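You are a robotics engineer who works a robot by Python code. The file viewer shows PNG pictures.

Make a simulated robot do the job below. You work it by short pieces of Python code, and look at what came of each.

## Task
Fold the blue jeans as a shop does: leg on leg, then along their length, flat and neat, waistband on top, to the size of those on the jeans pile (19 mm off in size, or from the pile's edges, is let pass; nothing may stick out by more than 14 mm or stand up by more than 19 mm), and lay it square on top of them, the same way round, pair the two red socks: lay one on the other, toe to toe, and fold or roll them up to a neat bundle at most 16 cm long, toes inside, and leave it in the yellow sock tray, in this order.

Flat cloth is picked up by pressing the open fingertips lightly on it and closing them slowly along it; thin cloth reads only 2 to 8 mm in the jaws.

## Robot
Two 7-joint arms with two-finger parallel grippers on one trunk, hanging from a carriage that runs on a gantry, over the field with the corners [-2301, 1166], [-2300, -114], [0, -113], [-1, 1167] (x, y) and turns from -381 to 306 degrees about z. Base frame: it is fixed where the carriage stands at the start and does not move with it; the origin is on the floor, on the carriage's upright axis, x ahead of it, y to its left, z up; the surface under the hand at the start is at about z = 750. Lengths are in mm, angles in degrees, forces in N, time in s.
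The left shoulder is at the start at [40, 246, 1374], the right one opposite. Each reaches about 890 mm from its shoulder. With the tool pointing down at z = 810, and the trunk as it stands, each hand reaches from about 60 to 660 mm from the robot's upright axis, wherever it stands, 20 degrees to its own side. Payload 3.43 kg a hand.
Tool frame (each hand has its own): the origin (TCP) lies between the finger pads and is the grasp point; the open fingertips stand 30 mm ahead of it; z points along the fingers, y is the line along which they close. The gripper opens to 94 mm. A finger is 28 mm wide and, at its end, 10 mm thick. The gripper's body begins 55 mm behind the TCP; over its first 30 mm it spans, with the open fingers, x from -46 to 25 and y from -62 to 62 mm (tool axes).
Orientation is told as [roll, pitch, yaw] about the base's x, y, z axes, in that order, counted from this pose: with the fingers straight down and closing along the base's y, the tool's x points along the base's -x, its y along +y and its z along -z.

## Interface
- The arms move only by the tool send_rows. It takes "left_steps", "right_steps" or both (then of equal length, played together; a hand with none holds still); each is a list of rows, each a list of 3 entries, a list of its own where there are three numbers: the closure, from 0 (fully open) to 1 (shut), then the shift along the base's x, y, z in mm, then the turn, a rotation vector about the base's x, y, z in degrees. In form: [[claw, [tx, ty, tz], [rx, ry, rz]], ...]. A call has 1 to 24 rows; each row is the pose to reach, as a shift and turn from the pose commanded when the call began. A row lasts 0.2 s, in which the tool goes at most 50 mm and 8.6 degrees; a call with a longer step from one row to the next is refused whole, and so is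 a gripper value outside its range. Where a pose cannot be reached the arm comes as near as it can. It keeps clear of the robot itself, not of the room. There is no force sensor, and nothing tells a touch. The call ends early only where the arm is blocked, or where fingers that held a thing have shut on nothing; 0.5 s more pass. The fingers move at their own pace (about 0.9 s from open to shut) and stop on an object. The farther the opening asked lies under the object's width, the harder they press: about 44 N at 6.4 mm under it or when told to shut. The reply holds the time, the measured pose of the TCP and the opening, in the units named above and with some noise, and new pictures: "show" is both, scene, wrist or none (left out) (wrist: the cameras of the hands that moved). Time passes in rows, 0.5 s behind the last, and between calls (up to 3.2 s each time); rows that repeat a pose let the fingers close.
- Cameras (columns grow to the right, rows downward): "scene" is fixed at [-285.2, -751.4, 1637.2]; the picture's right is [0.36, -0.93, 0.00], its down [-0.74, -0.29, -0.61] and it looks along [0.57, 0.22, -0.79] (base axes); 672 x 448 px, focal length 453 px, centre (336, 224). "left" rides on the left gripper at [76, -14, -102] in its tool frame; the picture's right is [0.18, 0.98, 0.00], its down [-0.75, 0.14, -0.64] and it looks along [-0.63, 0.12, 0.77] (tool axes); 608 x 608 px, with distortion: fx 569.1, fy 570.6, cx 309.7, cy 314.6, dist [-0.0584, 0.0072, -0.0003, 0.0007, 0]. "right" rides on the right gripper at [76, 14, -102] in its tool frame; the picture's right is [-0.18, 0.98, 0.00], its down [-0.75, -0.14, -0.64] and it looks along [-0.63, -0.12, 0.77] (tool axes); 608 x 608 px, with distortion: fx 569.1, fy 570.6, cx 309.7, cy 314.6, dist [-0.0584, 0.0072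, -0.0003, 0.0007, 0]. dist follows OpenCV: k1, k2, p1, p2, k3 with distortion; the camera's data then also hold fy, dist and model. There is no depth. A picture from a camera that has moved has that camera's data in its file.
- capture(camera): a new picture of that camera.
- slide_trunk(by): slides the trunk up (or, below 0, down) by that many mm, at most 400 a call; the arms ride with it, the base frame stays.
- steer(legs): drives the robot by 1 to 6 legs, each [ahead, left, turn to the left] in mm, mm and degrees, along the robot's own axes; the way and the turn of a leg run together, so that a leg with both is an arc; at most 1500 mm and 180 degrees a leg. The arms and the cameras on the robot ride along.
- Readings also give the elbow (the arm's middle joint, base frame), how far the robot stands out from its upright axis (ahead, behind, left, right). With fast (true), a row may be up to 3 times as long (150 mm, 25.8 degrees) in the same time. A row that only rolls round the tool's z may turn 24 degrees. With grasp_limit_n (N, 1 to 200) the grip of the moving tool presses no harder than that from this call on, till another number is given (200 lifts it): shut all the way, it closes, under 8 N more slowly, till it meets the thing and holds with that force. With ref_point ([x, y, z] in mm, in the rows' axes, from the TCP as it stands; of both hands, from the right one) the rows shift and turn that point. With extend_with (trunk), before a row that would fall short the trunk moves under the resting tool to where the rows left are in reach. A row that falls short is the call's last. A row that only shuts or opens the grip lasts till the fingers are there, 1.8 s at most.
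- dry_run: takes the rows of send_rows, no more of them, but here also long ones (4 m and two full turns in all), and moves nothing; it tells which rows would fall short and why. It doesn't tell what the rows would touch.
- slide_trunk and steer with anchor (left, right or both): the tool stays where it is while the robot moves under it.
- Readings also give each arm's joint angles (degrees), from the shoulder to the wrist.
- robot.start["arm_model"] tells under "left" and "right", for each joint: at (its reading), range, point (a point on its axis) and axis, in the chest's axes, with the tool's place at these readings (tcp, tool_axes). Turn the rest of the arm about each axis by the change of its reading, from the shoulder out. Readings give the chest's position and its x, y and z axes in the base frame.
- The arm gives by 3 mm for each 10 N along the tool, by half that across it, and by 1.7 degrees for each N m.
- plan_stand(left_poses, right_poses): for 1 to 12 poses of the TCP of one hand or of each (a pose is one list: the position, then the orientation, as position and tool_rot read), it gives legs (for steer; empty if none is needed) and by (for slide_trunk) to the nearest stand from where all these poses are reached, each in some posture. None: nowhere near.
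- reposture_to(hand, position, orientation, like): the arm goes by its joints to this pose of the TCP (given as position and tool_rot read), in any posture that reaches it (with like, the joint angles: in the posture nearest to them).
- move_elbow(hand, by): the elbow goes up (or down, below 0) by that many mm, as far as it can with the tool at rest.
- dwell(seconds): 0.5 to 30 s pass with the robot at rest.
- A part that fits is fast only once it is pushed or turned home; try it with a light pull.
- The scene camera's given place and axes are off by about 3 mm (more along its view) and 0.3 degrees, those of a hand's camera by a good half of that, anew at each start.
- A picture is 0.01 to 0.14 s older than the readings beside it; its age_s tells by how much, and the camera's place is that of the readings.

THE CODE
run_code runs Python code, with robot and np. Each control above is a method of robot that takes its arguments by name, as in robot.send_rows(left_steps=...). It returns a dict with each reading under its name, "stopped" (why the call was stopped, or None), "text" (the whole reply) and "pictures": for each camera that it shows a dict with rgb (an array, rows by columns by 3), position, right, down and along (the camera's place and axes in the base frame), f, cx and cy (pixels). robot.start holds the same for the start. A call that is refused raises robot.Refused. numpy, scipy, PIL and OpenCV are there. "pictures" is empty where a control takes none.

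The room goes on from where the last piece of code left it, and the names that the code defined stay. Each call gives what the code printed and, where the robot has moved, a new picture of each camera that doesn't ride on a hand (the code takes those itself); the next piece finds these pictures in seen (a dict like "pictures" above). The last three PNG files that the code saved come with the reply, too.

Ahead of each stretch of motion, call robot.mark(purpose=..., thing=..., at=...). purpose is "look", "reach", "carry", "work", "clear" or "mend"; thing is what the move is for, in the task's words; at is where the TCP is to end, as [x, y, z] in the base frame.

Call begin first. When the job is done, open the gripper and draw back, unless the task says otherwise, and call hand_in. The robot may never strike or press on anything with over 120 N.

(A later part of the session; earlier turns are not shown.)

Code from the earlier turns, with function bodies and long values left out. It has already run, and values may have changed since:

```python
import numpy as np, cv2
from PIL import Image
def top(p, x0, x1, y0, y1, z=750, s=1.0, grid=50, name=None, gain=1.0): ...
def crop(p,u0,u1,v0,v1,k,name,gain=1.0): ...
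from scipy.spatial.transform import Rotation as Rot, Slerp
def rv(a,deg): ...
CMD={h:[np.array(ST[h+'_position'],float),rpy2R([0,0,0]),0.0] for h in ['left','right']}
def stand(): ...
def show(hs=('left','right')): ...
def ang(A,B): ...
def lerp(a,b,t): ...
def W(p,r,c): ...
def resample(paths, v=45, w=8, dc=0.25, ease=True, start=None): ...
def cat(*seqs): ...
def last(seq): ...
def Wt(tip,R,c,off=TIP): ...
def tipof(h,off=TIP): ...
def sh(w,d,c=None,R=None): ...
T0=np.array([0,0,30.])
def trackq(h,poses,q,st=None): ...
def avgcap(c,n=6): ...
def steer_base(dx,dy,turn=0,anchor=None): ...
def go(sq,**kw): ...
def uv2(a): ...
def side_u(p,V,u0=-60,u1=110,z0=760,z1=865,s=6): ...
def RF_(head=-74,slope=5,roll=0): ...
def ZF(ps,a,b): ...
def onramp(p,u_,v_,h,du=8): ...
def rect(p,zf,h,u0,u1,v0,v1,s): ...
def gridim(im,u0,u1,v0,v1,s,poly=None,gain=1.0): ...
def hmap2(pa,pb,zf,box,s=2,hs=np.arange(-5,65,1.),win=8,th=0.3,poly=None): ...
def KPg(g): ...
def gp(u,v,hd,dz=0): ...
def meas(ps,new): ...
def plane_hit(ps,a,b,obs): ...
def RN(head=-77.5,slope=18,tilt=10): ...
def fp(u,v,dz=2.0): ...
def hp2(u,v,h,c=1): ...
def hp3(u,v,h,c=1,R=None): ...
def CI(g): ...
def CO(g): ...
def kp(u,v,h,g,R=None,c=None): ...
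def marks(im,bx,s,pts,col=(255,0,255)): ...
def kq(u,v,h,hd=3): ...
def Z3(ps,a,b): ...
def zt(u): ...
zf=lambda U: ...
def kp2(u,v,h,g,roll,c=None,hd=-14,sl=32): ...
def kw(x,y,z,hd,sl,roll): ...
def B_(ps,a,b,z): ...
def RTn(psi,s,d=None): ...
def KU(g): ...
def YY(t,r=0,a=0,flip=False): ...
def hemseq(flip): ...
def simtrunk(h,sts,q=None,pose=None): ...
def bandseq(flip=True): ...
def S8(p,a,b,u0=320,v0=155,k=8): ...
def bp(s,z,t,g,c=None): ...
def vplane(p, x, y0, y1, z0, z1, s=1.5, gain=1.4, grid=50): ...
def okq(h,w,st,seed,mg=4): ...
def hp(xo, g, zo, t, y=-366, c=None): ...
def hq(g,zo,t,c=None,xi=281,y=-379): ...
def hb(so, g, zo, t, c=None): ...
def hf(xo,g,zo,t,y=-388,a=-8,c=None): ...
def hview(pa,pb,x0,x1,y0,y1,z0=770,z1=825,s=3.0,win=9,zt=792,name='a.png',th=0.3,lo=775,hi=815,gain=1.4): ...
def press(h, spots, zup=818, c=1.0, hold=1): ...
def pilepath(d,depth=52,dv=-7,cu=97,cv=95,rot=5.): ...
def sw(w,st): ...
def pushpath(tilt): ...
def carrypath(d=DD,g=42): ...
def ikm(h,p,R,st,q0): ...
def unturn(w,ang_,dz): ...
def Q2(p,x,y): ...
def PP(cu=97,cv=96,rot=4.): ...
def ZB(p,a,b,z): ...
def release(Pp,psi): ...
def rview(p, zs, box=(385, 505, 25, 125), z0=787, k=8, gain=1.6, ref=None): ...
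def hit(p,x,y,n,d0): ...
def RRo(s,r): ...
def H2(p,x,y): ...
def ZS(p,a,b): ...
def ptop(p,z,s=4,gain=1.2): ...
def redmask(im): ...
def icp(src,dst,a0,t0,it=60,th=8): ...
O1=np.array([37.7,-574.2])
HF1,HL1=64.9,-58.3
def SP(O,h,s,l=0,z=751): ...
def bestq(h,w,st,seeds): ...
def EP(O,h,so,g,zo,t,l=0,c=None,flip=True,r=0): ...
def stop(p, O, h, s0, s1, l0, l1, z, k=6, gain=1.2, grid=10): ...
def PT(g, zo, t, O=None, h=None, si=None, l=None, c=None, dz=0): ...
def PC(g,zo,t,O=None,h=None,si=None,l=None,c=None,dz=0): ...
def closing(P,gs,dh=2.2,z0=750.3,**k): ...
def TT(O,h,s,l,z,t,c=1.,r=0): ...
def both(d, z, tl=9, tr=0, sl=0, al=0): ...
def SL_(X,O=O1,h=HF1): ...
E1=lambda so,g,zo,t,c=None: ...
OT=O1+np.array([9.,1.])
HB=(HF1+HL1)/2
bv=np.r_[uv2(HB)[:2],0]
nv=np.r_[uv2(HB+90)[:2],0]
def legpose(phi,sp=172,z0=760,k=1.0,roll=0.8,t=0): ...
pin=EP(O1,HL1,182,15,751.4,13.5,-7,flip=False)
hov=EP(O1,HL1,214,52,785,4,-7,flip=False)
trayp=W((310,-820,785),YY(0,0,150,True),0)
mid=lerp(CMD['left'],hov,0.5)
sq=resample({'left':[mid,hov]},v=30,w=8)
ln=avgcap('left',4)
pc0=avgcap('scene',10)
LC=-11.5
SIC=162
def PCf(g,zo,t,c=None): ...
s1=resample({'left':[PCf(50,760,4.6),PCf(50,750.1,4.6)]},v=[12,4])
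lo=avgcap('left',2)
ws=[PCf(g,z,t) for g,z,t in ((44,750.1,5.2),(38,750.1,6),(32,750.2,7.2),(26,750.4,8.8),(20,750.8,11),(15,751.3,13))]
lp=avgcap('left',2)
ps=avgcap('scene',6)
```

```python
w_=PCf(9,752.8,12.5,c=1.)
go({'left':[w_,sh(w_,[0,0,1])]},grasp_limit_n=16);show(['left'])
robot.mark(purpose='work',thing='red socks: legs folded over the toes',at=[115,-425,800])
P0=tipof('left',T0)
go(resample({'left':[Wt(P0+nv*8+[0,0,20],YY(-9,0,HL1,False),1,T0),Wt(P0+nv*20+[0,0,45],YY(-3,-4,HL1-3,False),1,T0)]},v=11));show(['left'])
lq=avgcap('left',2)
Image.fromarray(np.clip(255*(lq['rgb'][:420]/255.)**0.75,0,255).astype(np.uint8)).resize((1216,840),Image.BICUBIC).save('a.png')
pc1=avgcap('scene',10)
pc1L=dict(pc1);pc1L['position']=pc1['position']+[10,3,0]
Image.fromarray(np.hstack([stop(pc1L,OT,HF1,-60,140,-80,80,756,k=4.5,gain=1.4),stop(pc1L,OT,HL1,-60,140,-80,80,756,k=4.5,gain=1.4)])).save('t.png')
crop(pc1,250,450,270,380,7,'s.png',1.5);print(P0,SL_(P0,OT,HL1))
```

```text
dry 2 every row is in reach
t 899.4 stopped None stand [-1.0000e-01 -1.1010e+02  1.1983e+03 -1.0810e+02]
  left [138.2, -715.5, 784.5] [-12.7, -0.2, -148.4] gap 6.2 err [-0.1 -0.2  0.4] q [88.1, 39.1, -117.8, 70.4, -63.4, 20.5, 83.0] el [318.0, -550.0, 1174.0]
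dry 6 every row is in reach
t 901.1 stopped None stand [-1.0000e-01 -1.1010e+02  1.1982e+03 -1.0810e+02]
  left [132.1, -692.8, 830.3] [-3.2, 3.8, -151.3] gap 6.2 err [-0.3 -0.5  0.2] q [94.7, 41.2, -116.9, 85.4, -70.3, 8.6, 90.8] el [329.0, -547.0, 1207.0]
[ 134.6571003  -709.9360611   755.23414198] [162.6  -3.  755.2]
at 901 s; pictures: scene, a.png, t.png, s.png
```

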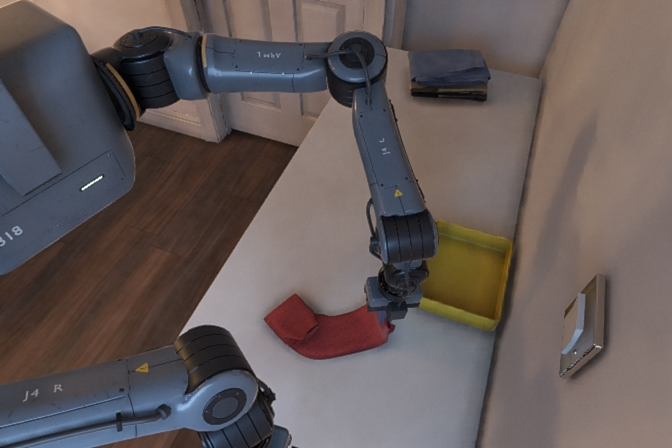

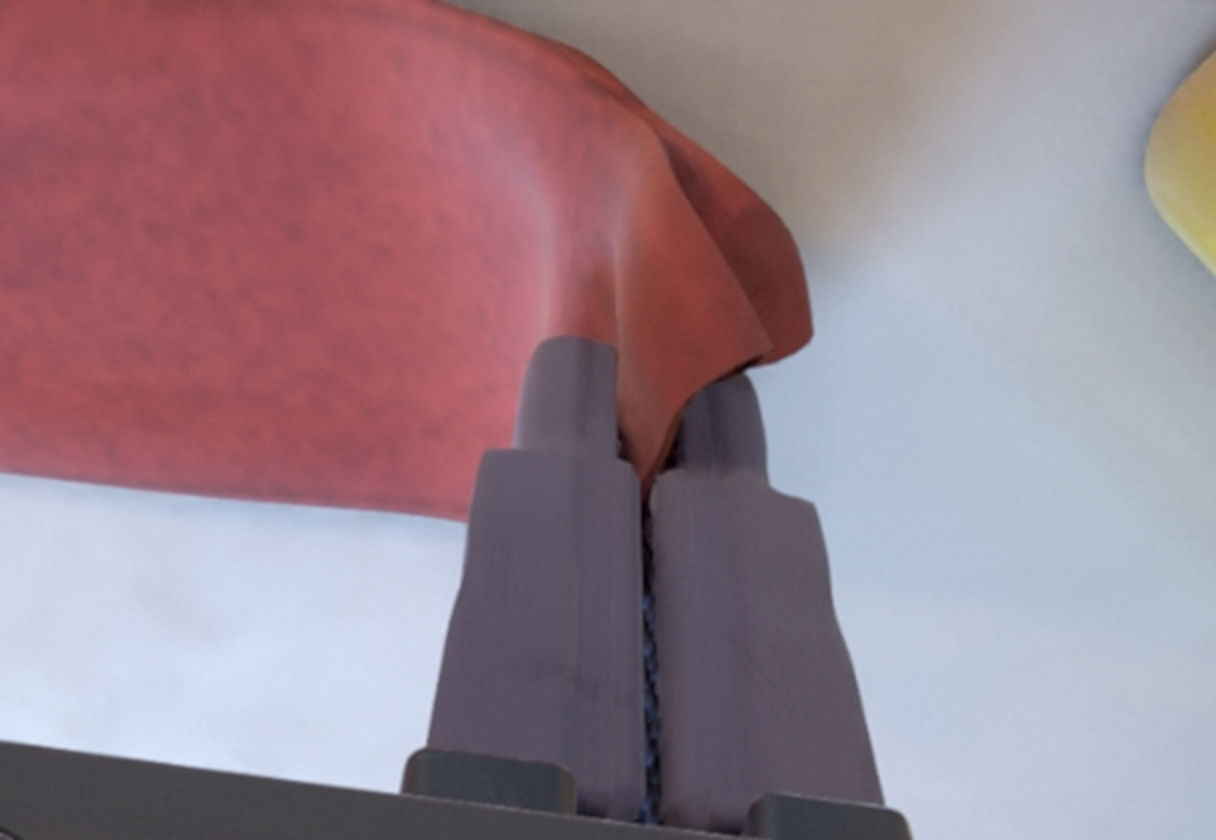

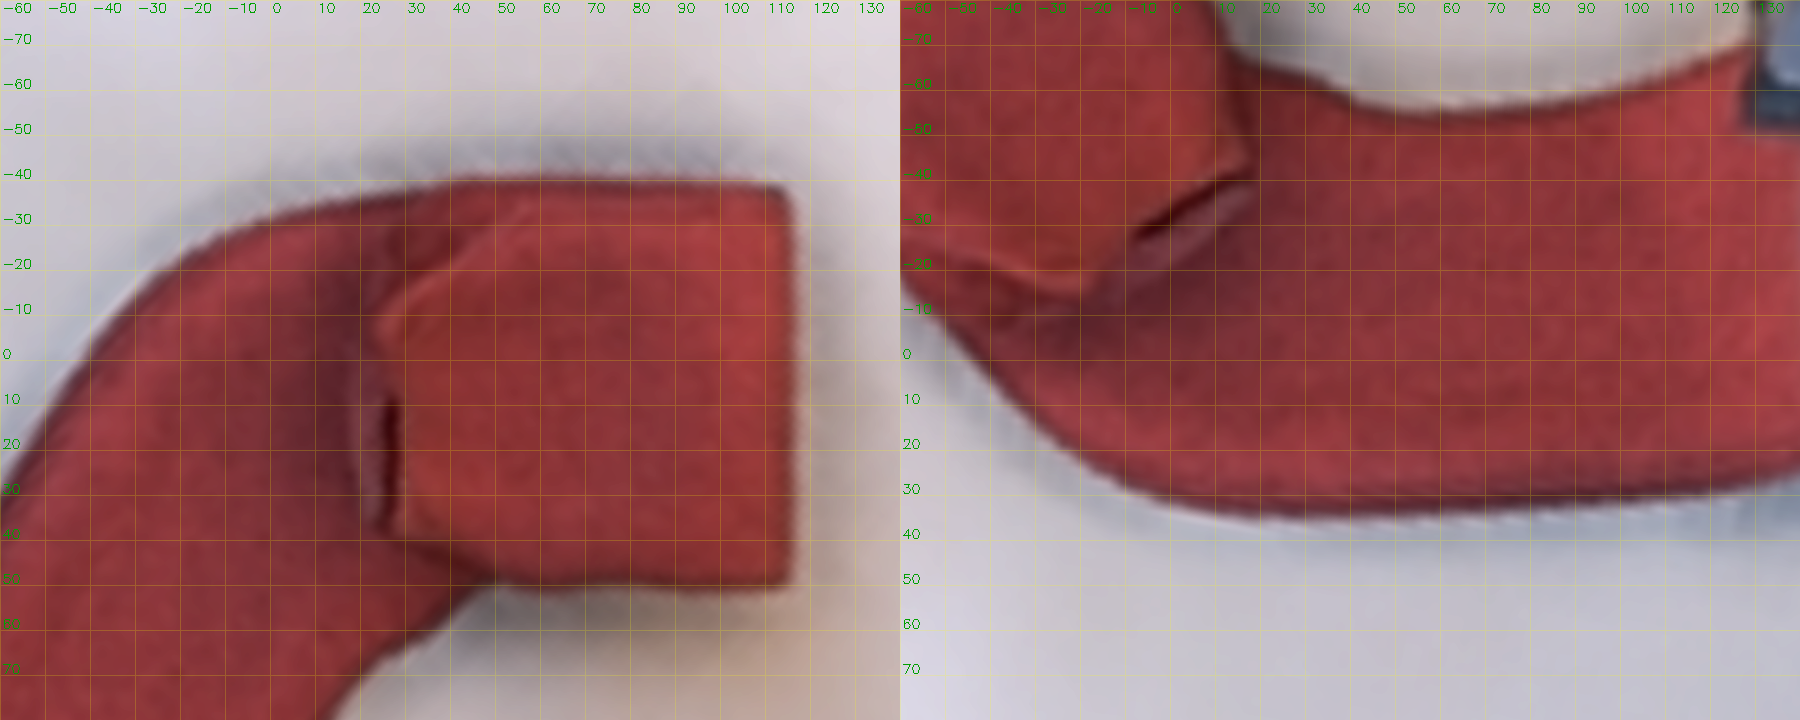

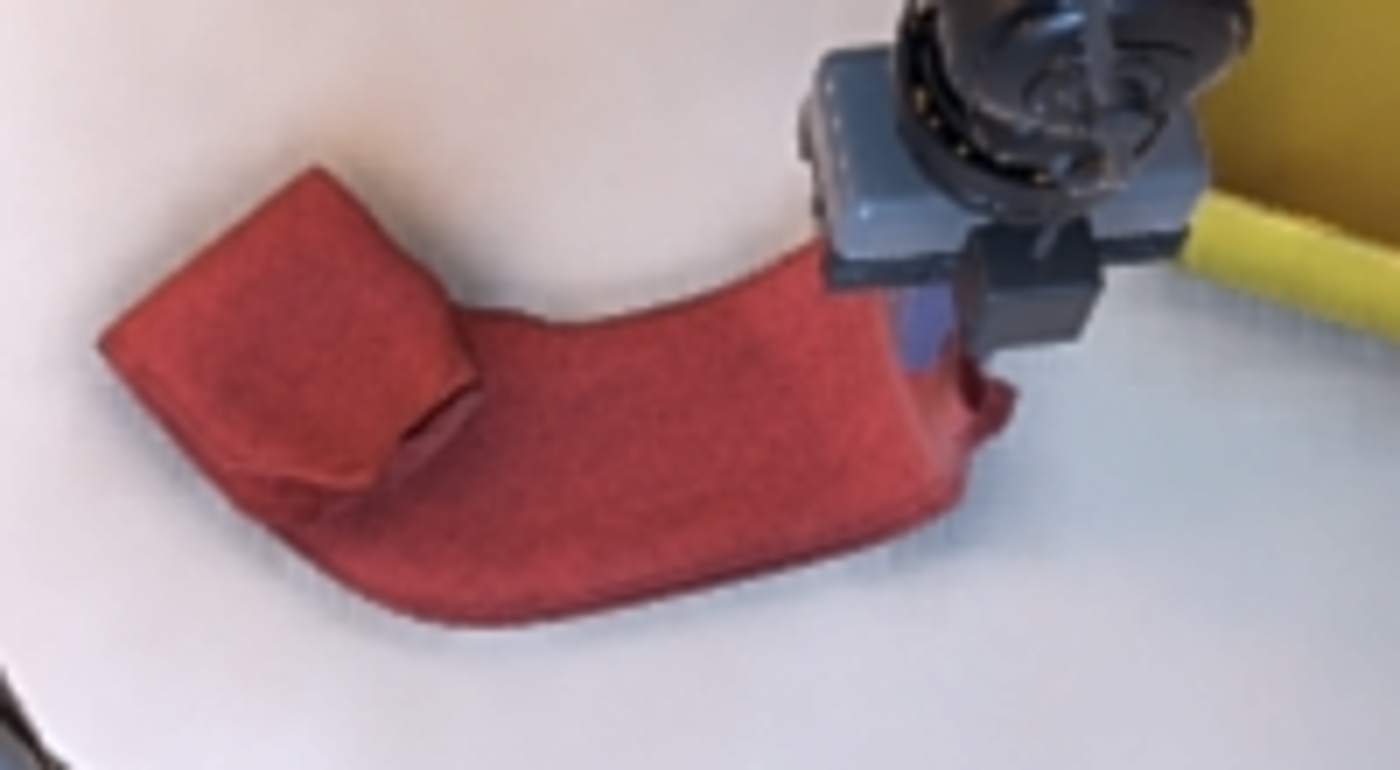

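```python
OC=np.array([55.8,-564.3]);HLc=-61.3;HB=(HF1+HLc)/2;bv=np.r_[uv2(HB)[:2],0];nv=np.r_[uv2(HB+90)[:2],0];TURN=180-(HF1-HLc)
def legpose(phi,sp=164,k=.35,roll=0.6,sl=1.0):
    P=SP(OC,HLc,sp,0,0);O3=np.r_[OC,0];d=-(P-O3)@nv;a=(P-O3)@bv;ph=np.radians(phi);f=(1-np.cos(ph))/2
    rad=sl*d*(k+(1-k)/(abs(np.cos(ph))+abs(np.sin(ph))))
    X=O3+bv*a-nv*rad*np.cos(ph)+[0,0,757+10*f+rad*np.sin(ph)]
    R0=YY(0,0,HLc,False);w0=np.r_[uv2(HLc+90)[:2],0]
    Rf=rv(bv,-phi)@rv(w0,phi)@R0;Rv=YY(0,0,HLc-TURN*f,False)
    R=Rv@Rot.from_rotvec(Rot.from_matrix(Rv.T@Rf).as_rotvec()*roll).as_matrix()
    return Wt(X,R,1,T0)
wps=[legpose(45,sl=1),legpose(70,sl=1),legpose(90,sl=.93),legpose(110,sl=.98),legpose(135,sl=1),legpose(155,sl=1),legpose(170,sl=.99)]
for w in wps: print(SL_(w[0]+w[1]@T0,OC,HF1),end=' ')
sq=resample({'left':wps},v=[15,17,17,17,16,14,10],w=5)
go(sq);show(['left'])
lr=avgcap('left',3)
Image.fromarray(np.clip(255*(lr['rgb'][:420]/255.)**0.75,0,255).astype(np.uint8)).resize((1216,840),Image.BICUBIC).save('a.png')
pc2=avgcap('scene',10);pc2L=dict(pc2);pc2L['position']=pc2['position']+[10,3,0]
Image.fromarray(np.hstack([stop(pc2L,OC,HF1,-50,190,-80,80,765,k=3.8,gain=1.4),stop(lr,OC,HF1,-50,190,-80,80,765,k=3.8,gain=1.3)])).save('t.png')
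crop(pc2,215,375,250,380,8,'s.png',1.5)
```

```text
[-41.1 104.1 842.2] [ -4.7  85.6 878.1] [ 33.6  66.2 898. ] [ 71.   47.2 879.2] [108.2  28.3 849.3] [132.8  15.8 818.4] [149.4   7.4 789.8] dry 24 every row is in reach
t 906.6 stopped None stand [  -0. -110. 1199. -108.]
  left [127.5, -432.8, 820.0] [0.5, -2.7, 155.3] gap 6.2 err [ 0.2 -0.4  0.2] q [92.1, 52.9, -121.6, 139.3, -65.5, -21.1, 74.2] el [393.0, -518.0, 1191.0]
at 907 s; pictures: scene, a.png, t.png, s.png
```

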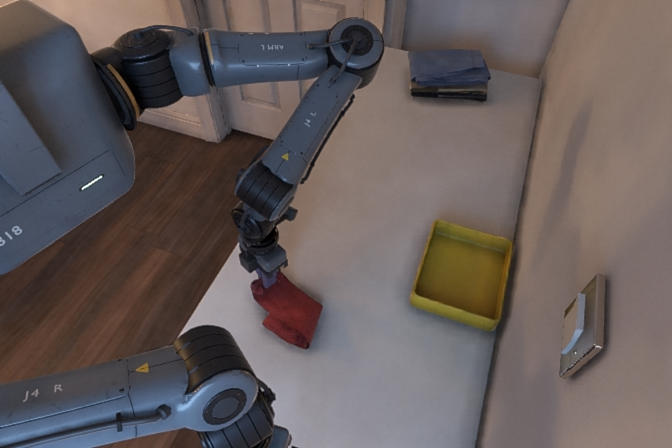

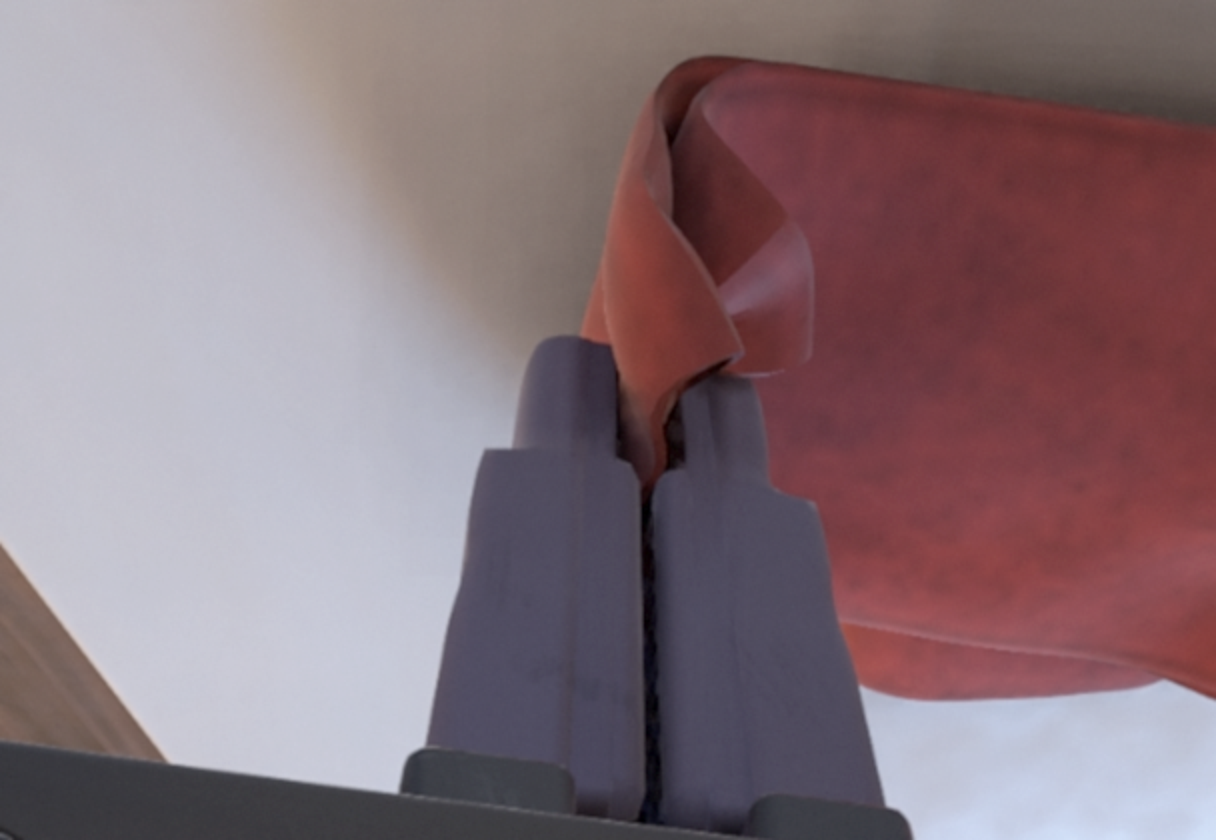

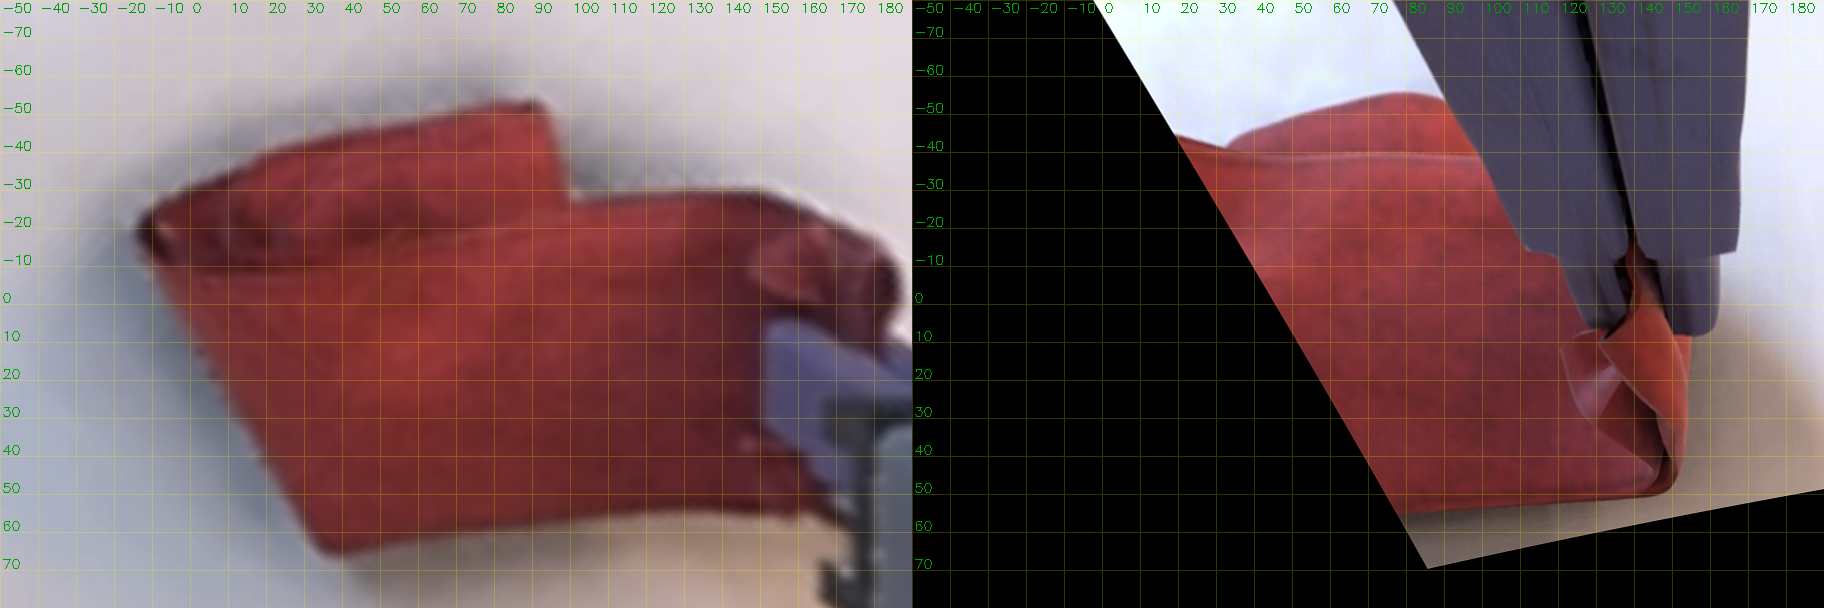

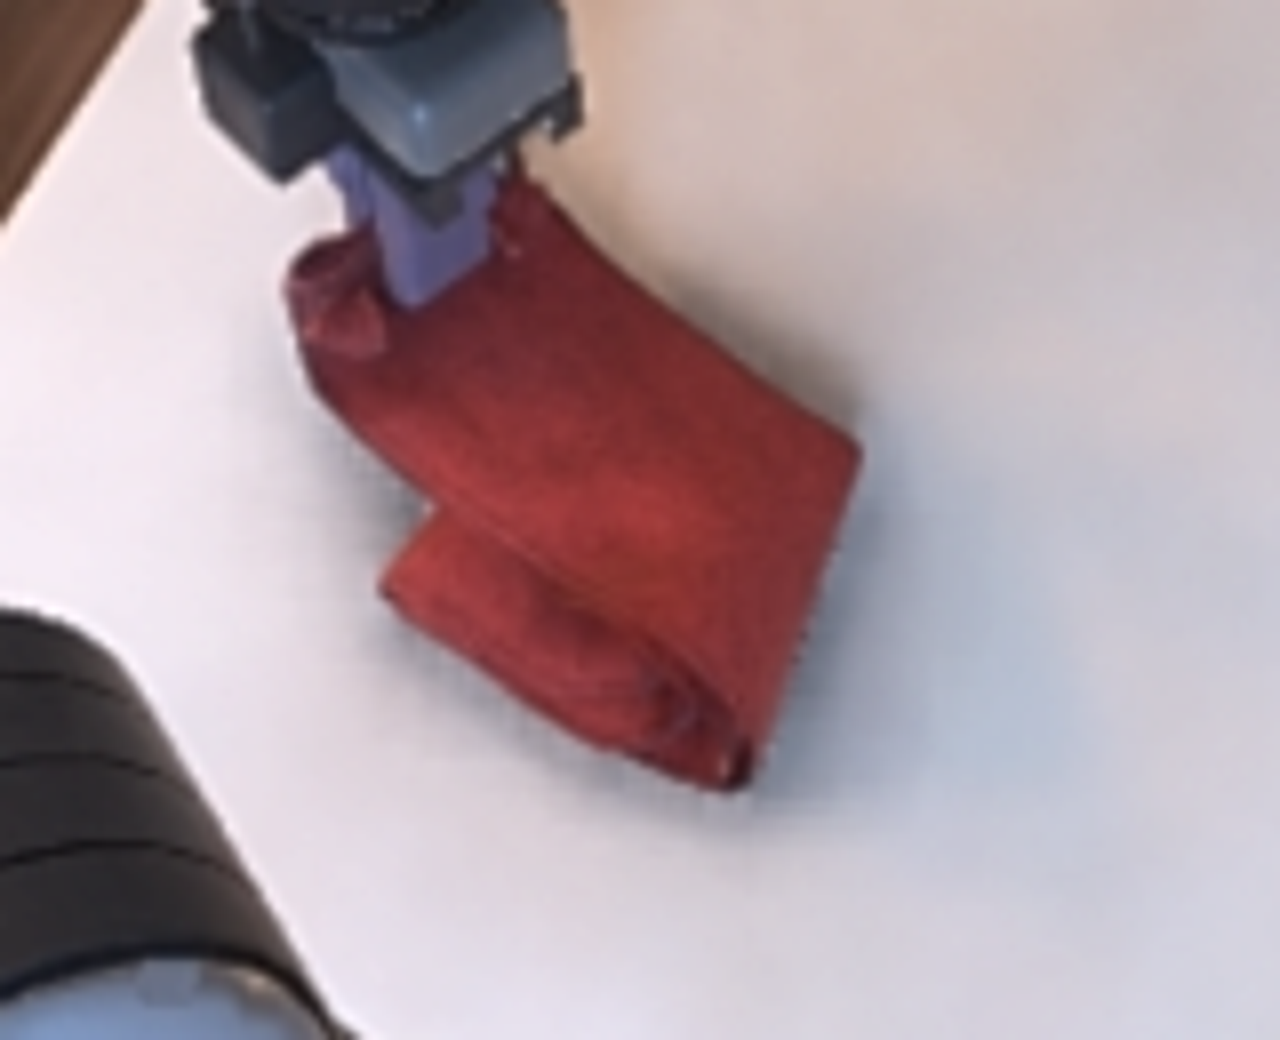

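```python
def LZ(s,l,z,yaw,t=0,c=1.,r=0): return Wt(SP(OC,HF1,s,l,z),YY(-t,r,HF1+yaw,True),c,T0)
print(ang(LZ(149,7,790,0)[1],CMD['left'][1]))
sq=resample({'left':[LZ(134,1,826,4),LZ(116,-22,828,12),LZ(128,-24,805,13),LZ(135,-23,788,12)]},v=[11,9,9,8],w=4)
go(sq);show(['left'])
lr=avgcap('left',3)
pc2=avgcap('scene',10);pc2L=dict(pc2);pc2L['position']=pc2['position']+[10,3,0]
Image.fromarray(np.hstack([stop(pc2L,OC,HF1,-50,190,-100,80,765,k=3.8,gain=1.4),stop(lr,OC,HF1,-50,190,-100,80,765,k=3.8,gain=1.3)])).save('t.png')
crop(pc2,215,375,250,380,8,'s.png',1.5)
```

```text
2.8064080882788116
dry 14 every row is in reach
t 910.3 stopped None stand [-1.0000e-01 -1.1010e+02  1.1989e+03 -1.0810e+02]
  left [92.1, -432.5, 818.4] [-0.2, 0.0, 166.9] gap 6.2 err [-0.1 -0.2  0.4] q [91.1, 41.7, -119.2, 136.1, -68.8, -19.3, 95.4] el [333.0, -546.0, 1189.0]
at 910 s; pictures: scene, t.png, s.png
```

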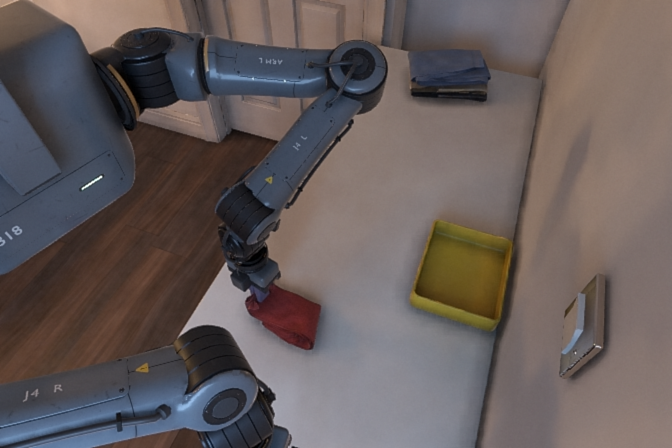

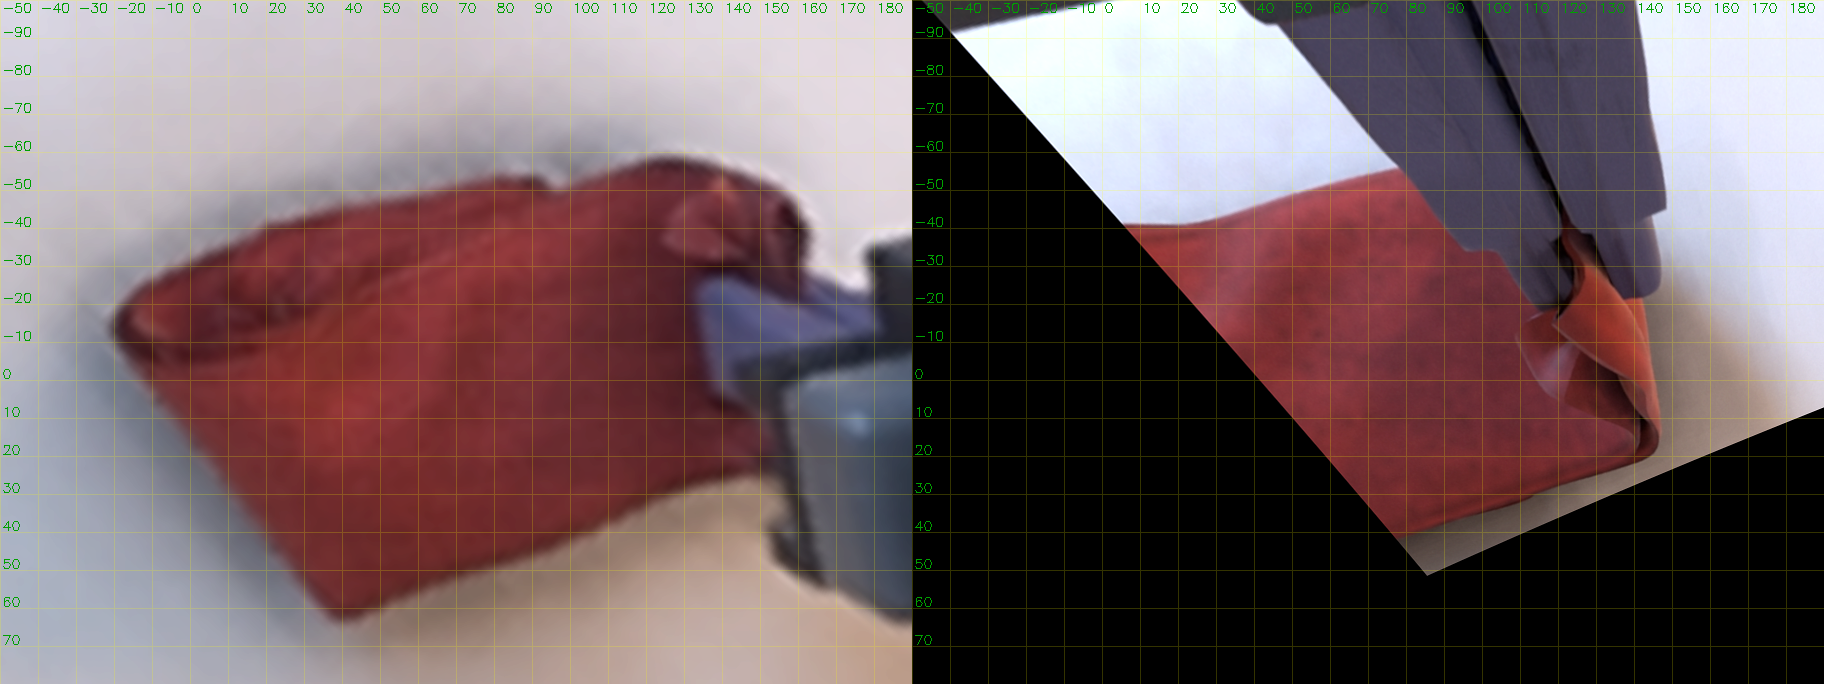

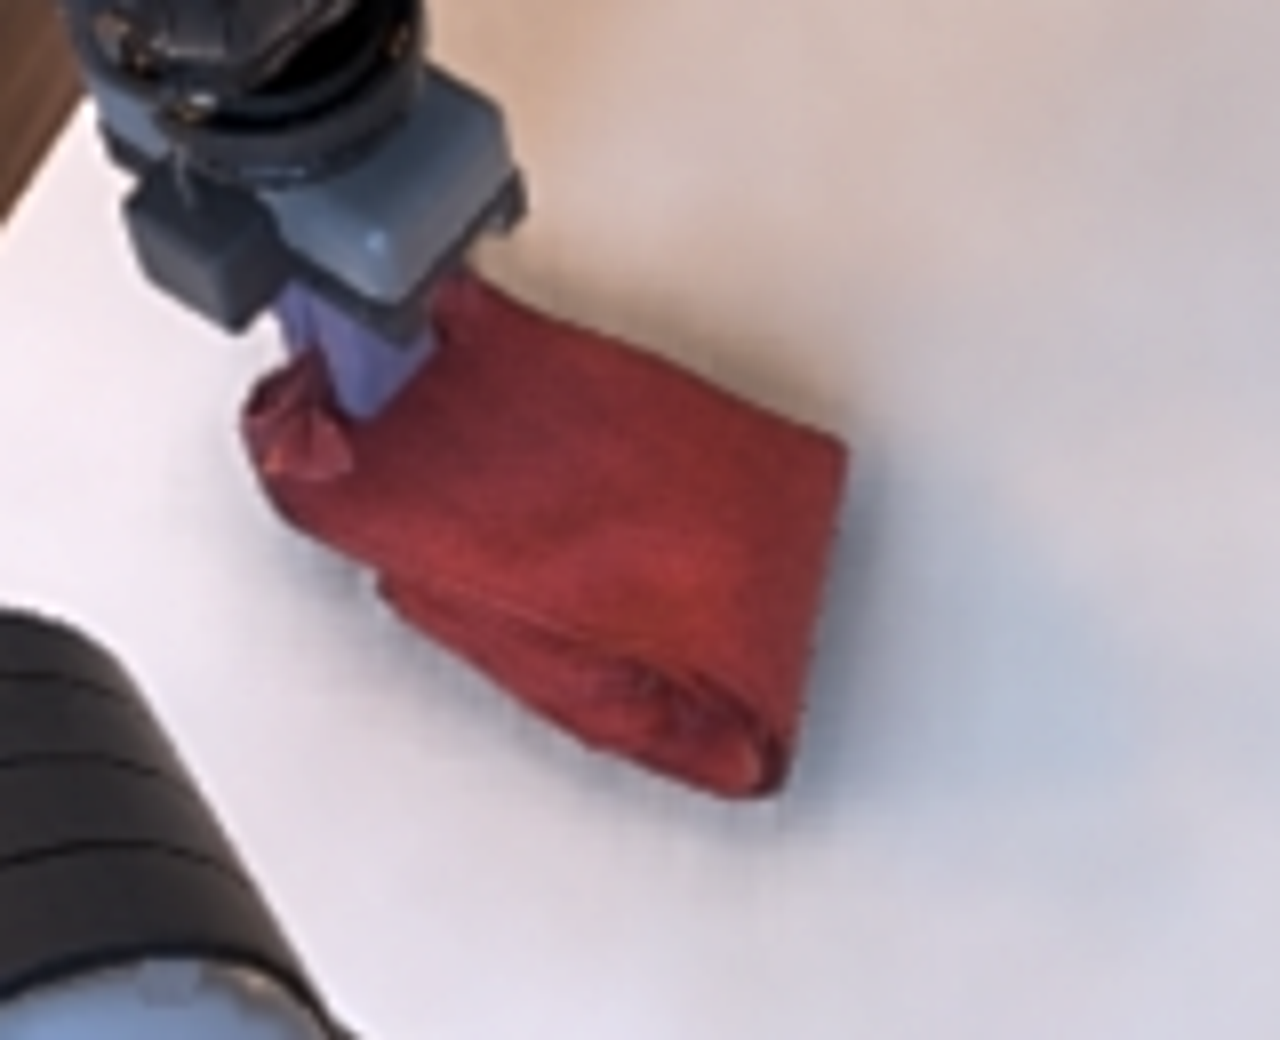

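```python
robot.mark(purpose='work',thing='red socks: cuffs folded back on top',at=SP(OC,HF1,64,-4,822).round().tolist())
sq=resample({'left':[LZ(120,-18,806,12,-2),LZ(100,-13,814,12,-5),LZ(80,-8,808,11,-8),LZ(64,-4,795,11,-10)]},v=[10,10,9,7],w=4)
go(sq);show(['left'])
ls=avgcap('left',3)
pc3=avgcap('scene',10);pc3L=dict(pc3);pc3L['position']=pc3['position']+[10,3,0]
Image.fromarray(np.hstack([stop(pc3L,OC,HF1,-50,150,-100,80,775,k=4.5,gain=1.4),stop(ls,OC,HF1,-50,150,-100,80,775,k=4.5,gain=1.3)])).save('t.png')
Image.fromarray(np.clip(255*(ls['rgb'][:420]/255.)**0.75,0,255).astype(np.uint8)).resize((1216,840),Image.BICUBIC).save('a.png')
crop(pc3,215,375,250,380,8,'s.png',1.5)
```

```text
dry 12 every row is in reach
t 913.1 stopped None stand [-2.0000e-01 -1.1010e+02  1.1983e+03 -1.0810e+02]
  left [77.5, -509.6, 824.6] [-9.8, 0.2, 165.9] gap 6.2 err [-0.6  0.1  0.1] q [94.1, 40.7, -117.0, 117.6, -69.0, 1.3, 78.6] el [326.0, -548.0, 1204.0]
at 913 s; pictures: scene, t.png, a.png, s.png
```

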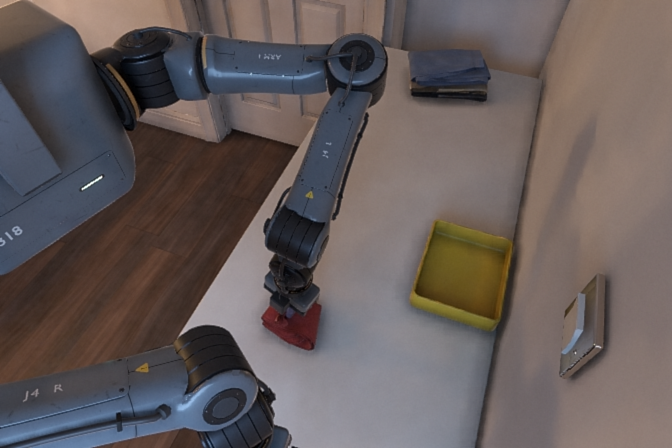

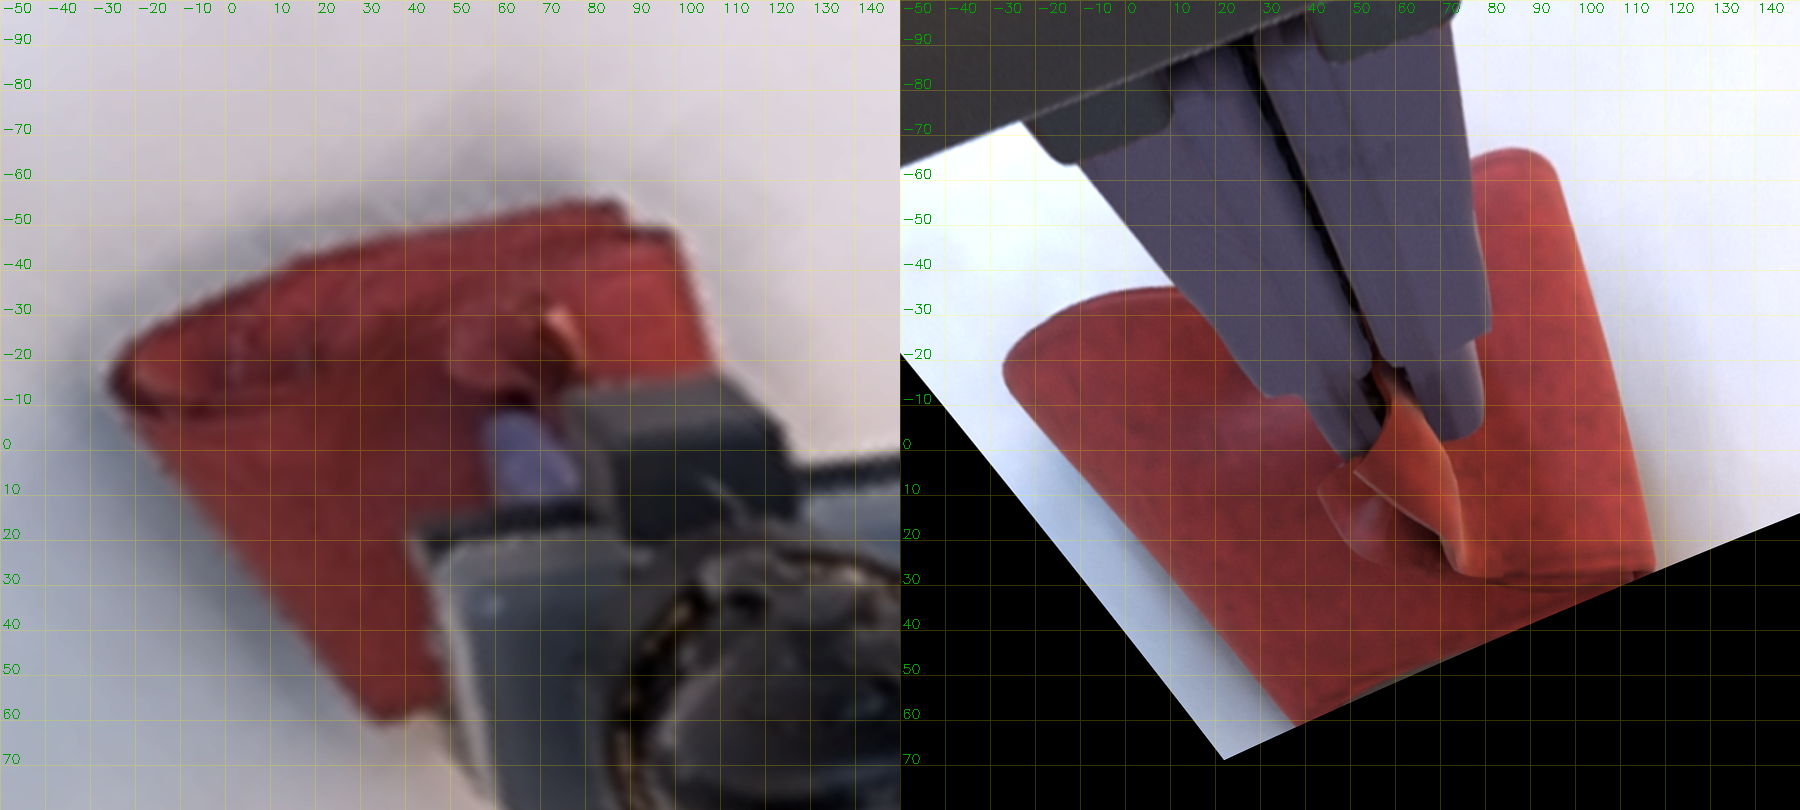

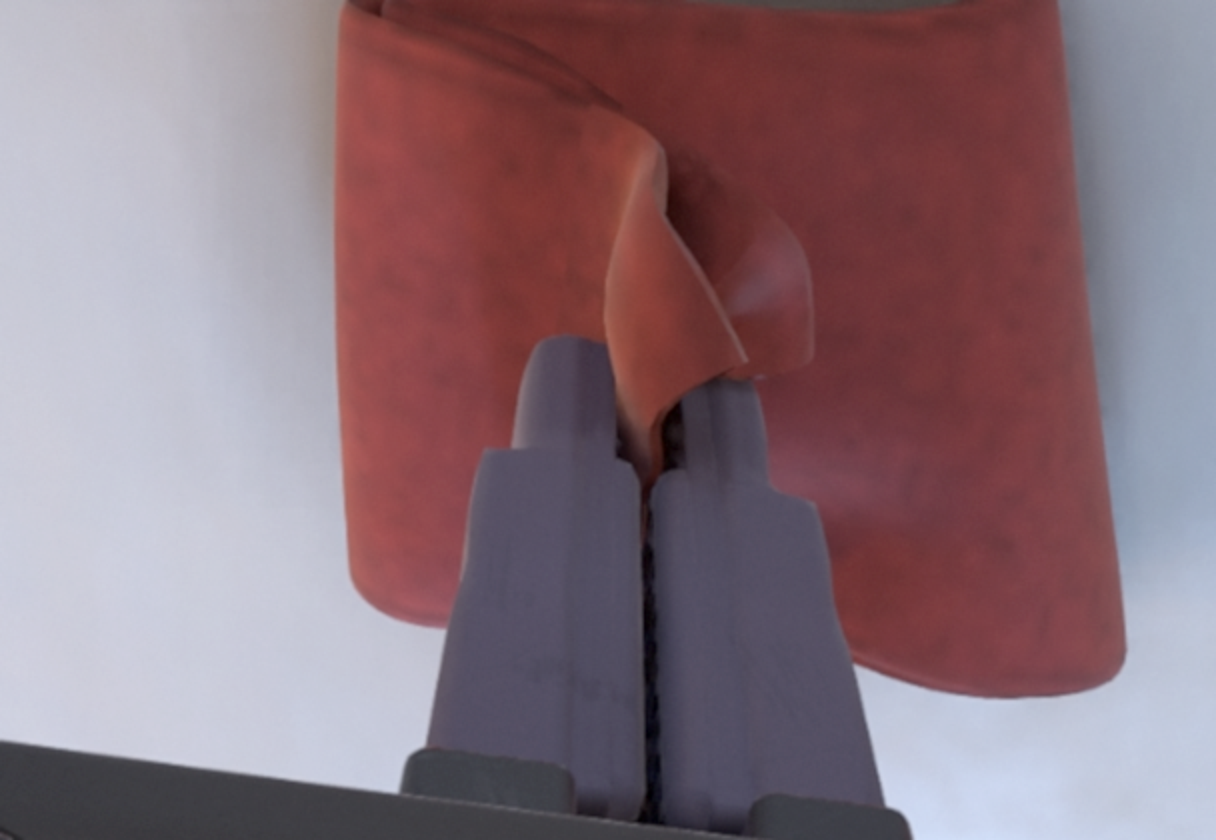

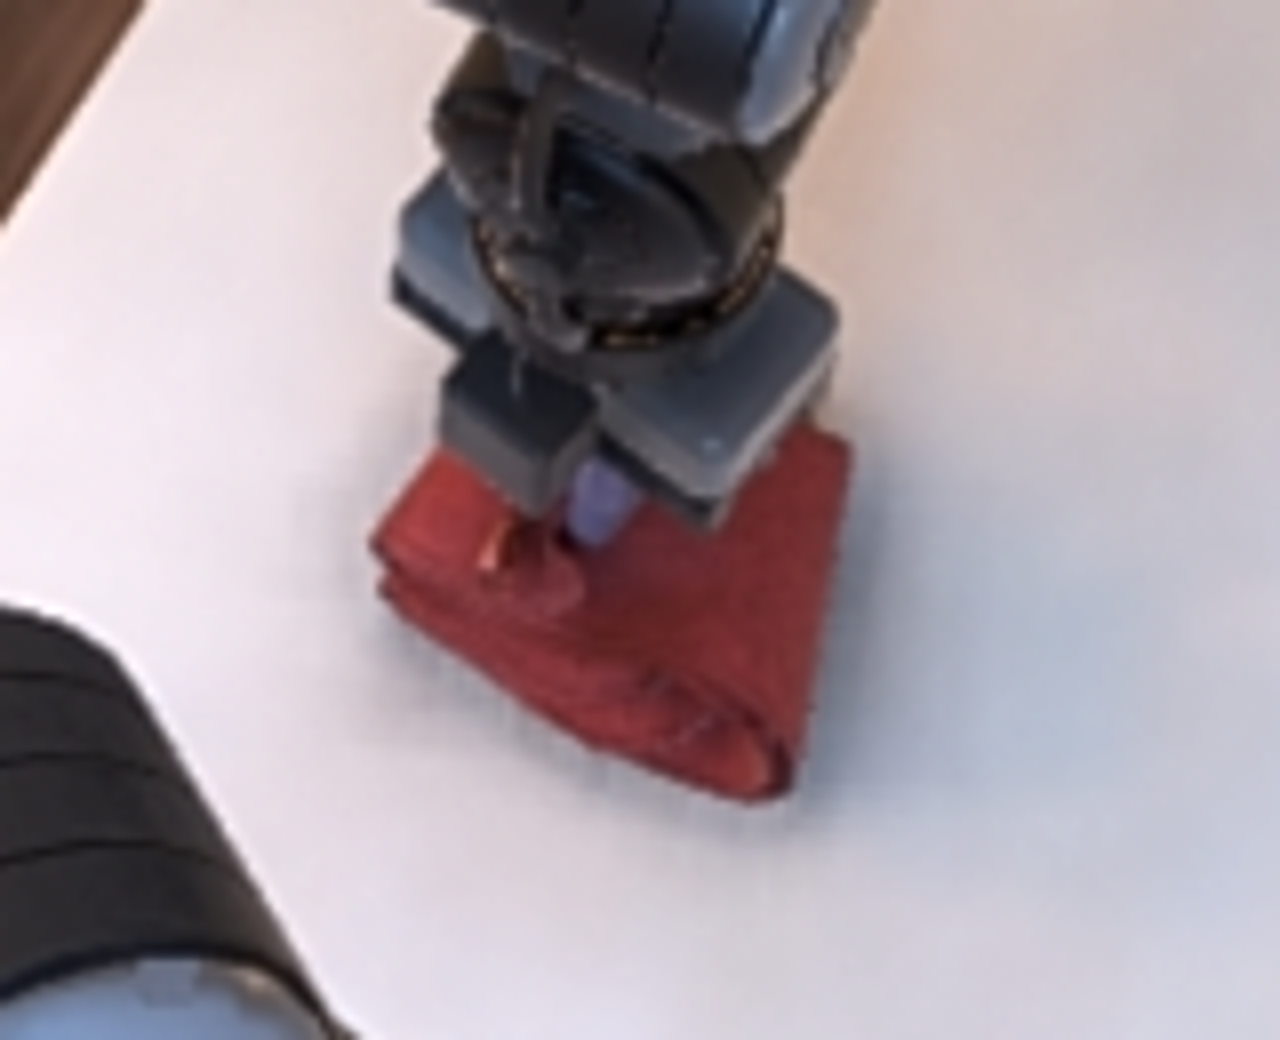

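```python
H3=HF1+11;O3=SP(OC,HF1,0,8.6)[:2];print(SL_(tipof('left',T0),O3,H3))
E3=lambda so,g,zo,t,c=None:EP(O3,H3,so,g,zo,t,0,c)
s1=resample({'left':[E3(59,6.2,788,-9,1.),E3(57,6.2,782,-6,1.)]},v=5,w=4)
s2={'left':[E3(57,14,782,-2),E3(57,24,782,3),E3(56,34,782,7),E3(54,40,782.5,9)]}
s3=resample({'left':[E3(28,40,785,9),E3(24,44,815,5)]},v=[8,14],start=last(s2))
go(s1);robot.mark(purpose='clear',thing='red socks',at=s3['left'][-1][0].round().tolist());go(cat(s2,s3),grasp_limit_n=200);show(['left'])
lt=avgcap('left',3)
Image.fromarray(np.clip(255*(lt['rgb'][:420]/255.)**0.75,0,255).astype(np.uint8)).resize((1216,840),Image.BICUBIC).save('a.png')
pc4=avgcap('scene',10);crop(pc4,215,375,250,380,8,'s.png',1.5)
```

```text
[ 6.51e+01 -6.00e-01  7.95e+02]
dry 5 every row is in reach
dry 11 every row is in reach
t 917.3 stopped None stand [-1.0000e-01 -1.1000e+02  1.1989e+03 -1.0810e+02]
  left [64.8, -563.3, 847.1] [5.1, -0.2, 165.9] gap 43.4 err [0.1 0.1 0.3] q [97.0, 42.4, -115.9, 119.0, -67.7, -10.4, 78.1] el [336.0, -544.0, 1218.0]
at 917 s; pictures: scene, a.png, s.png
```

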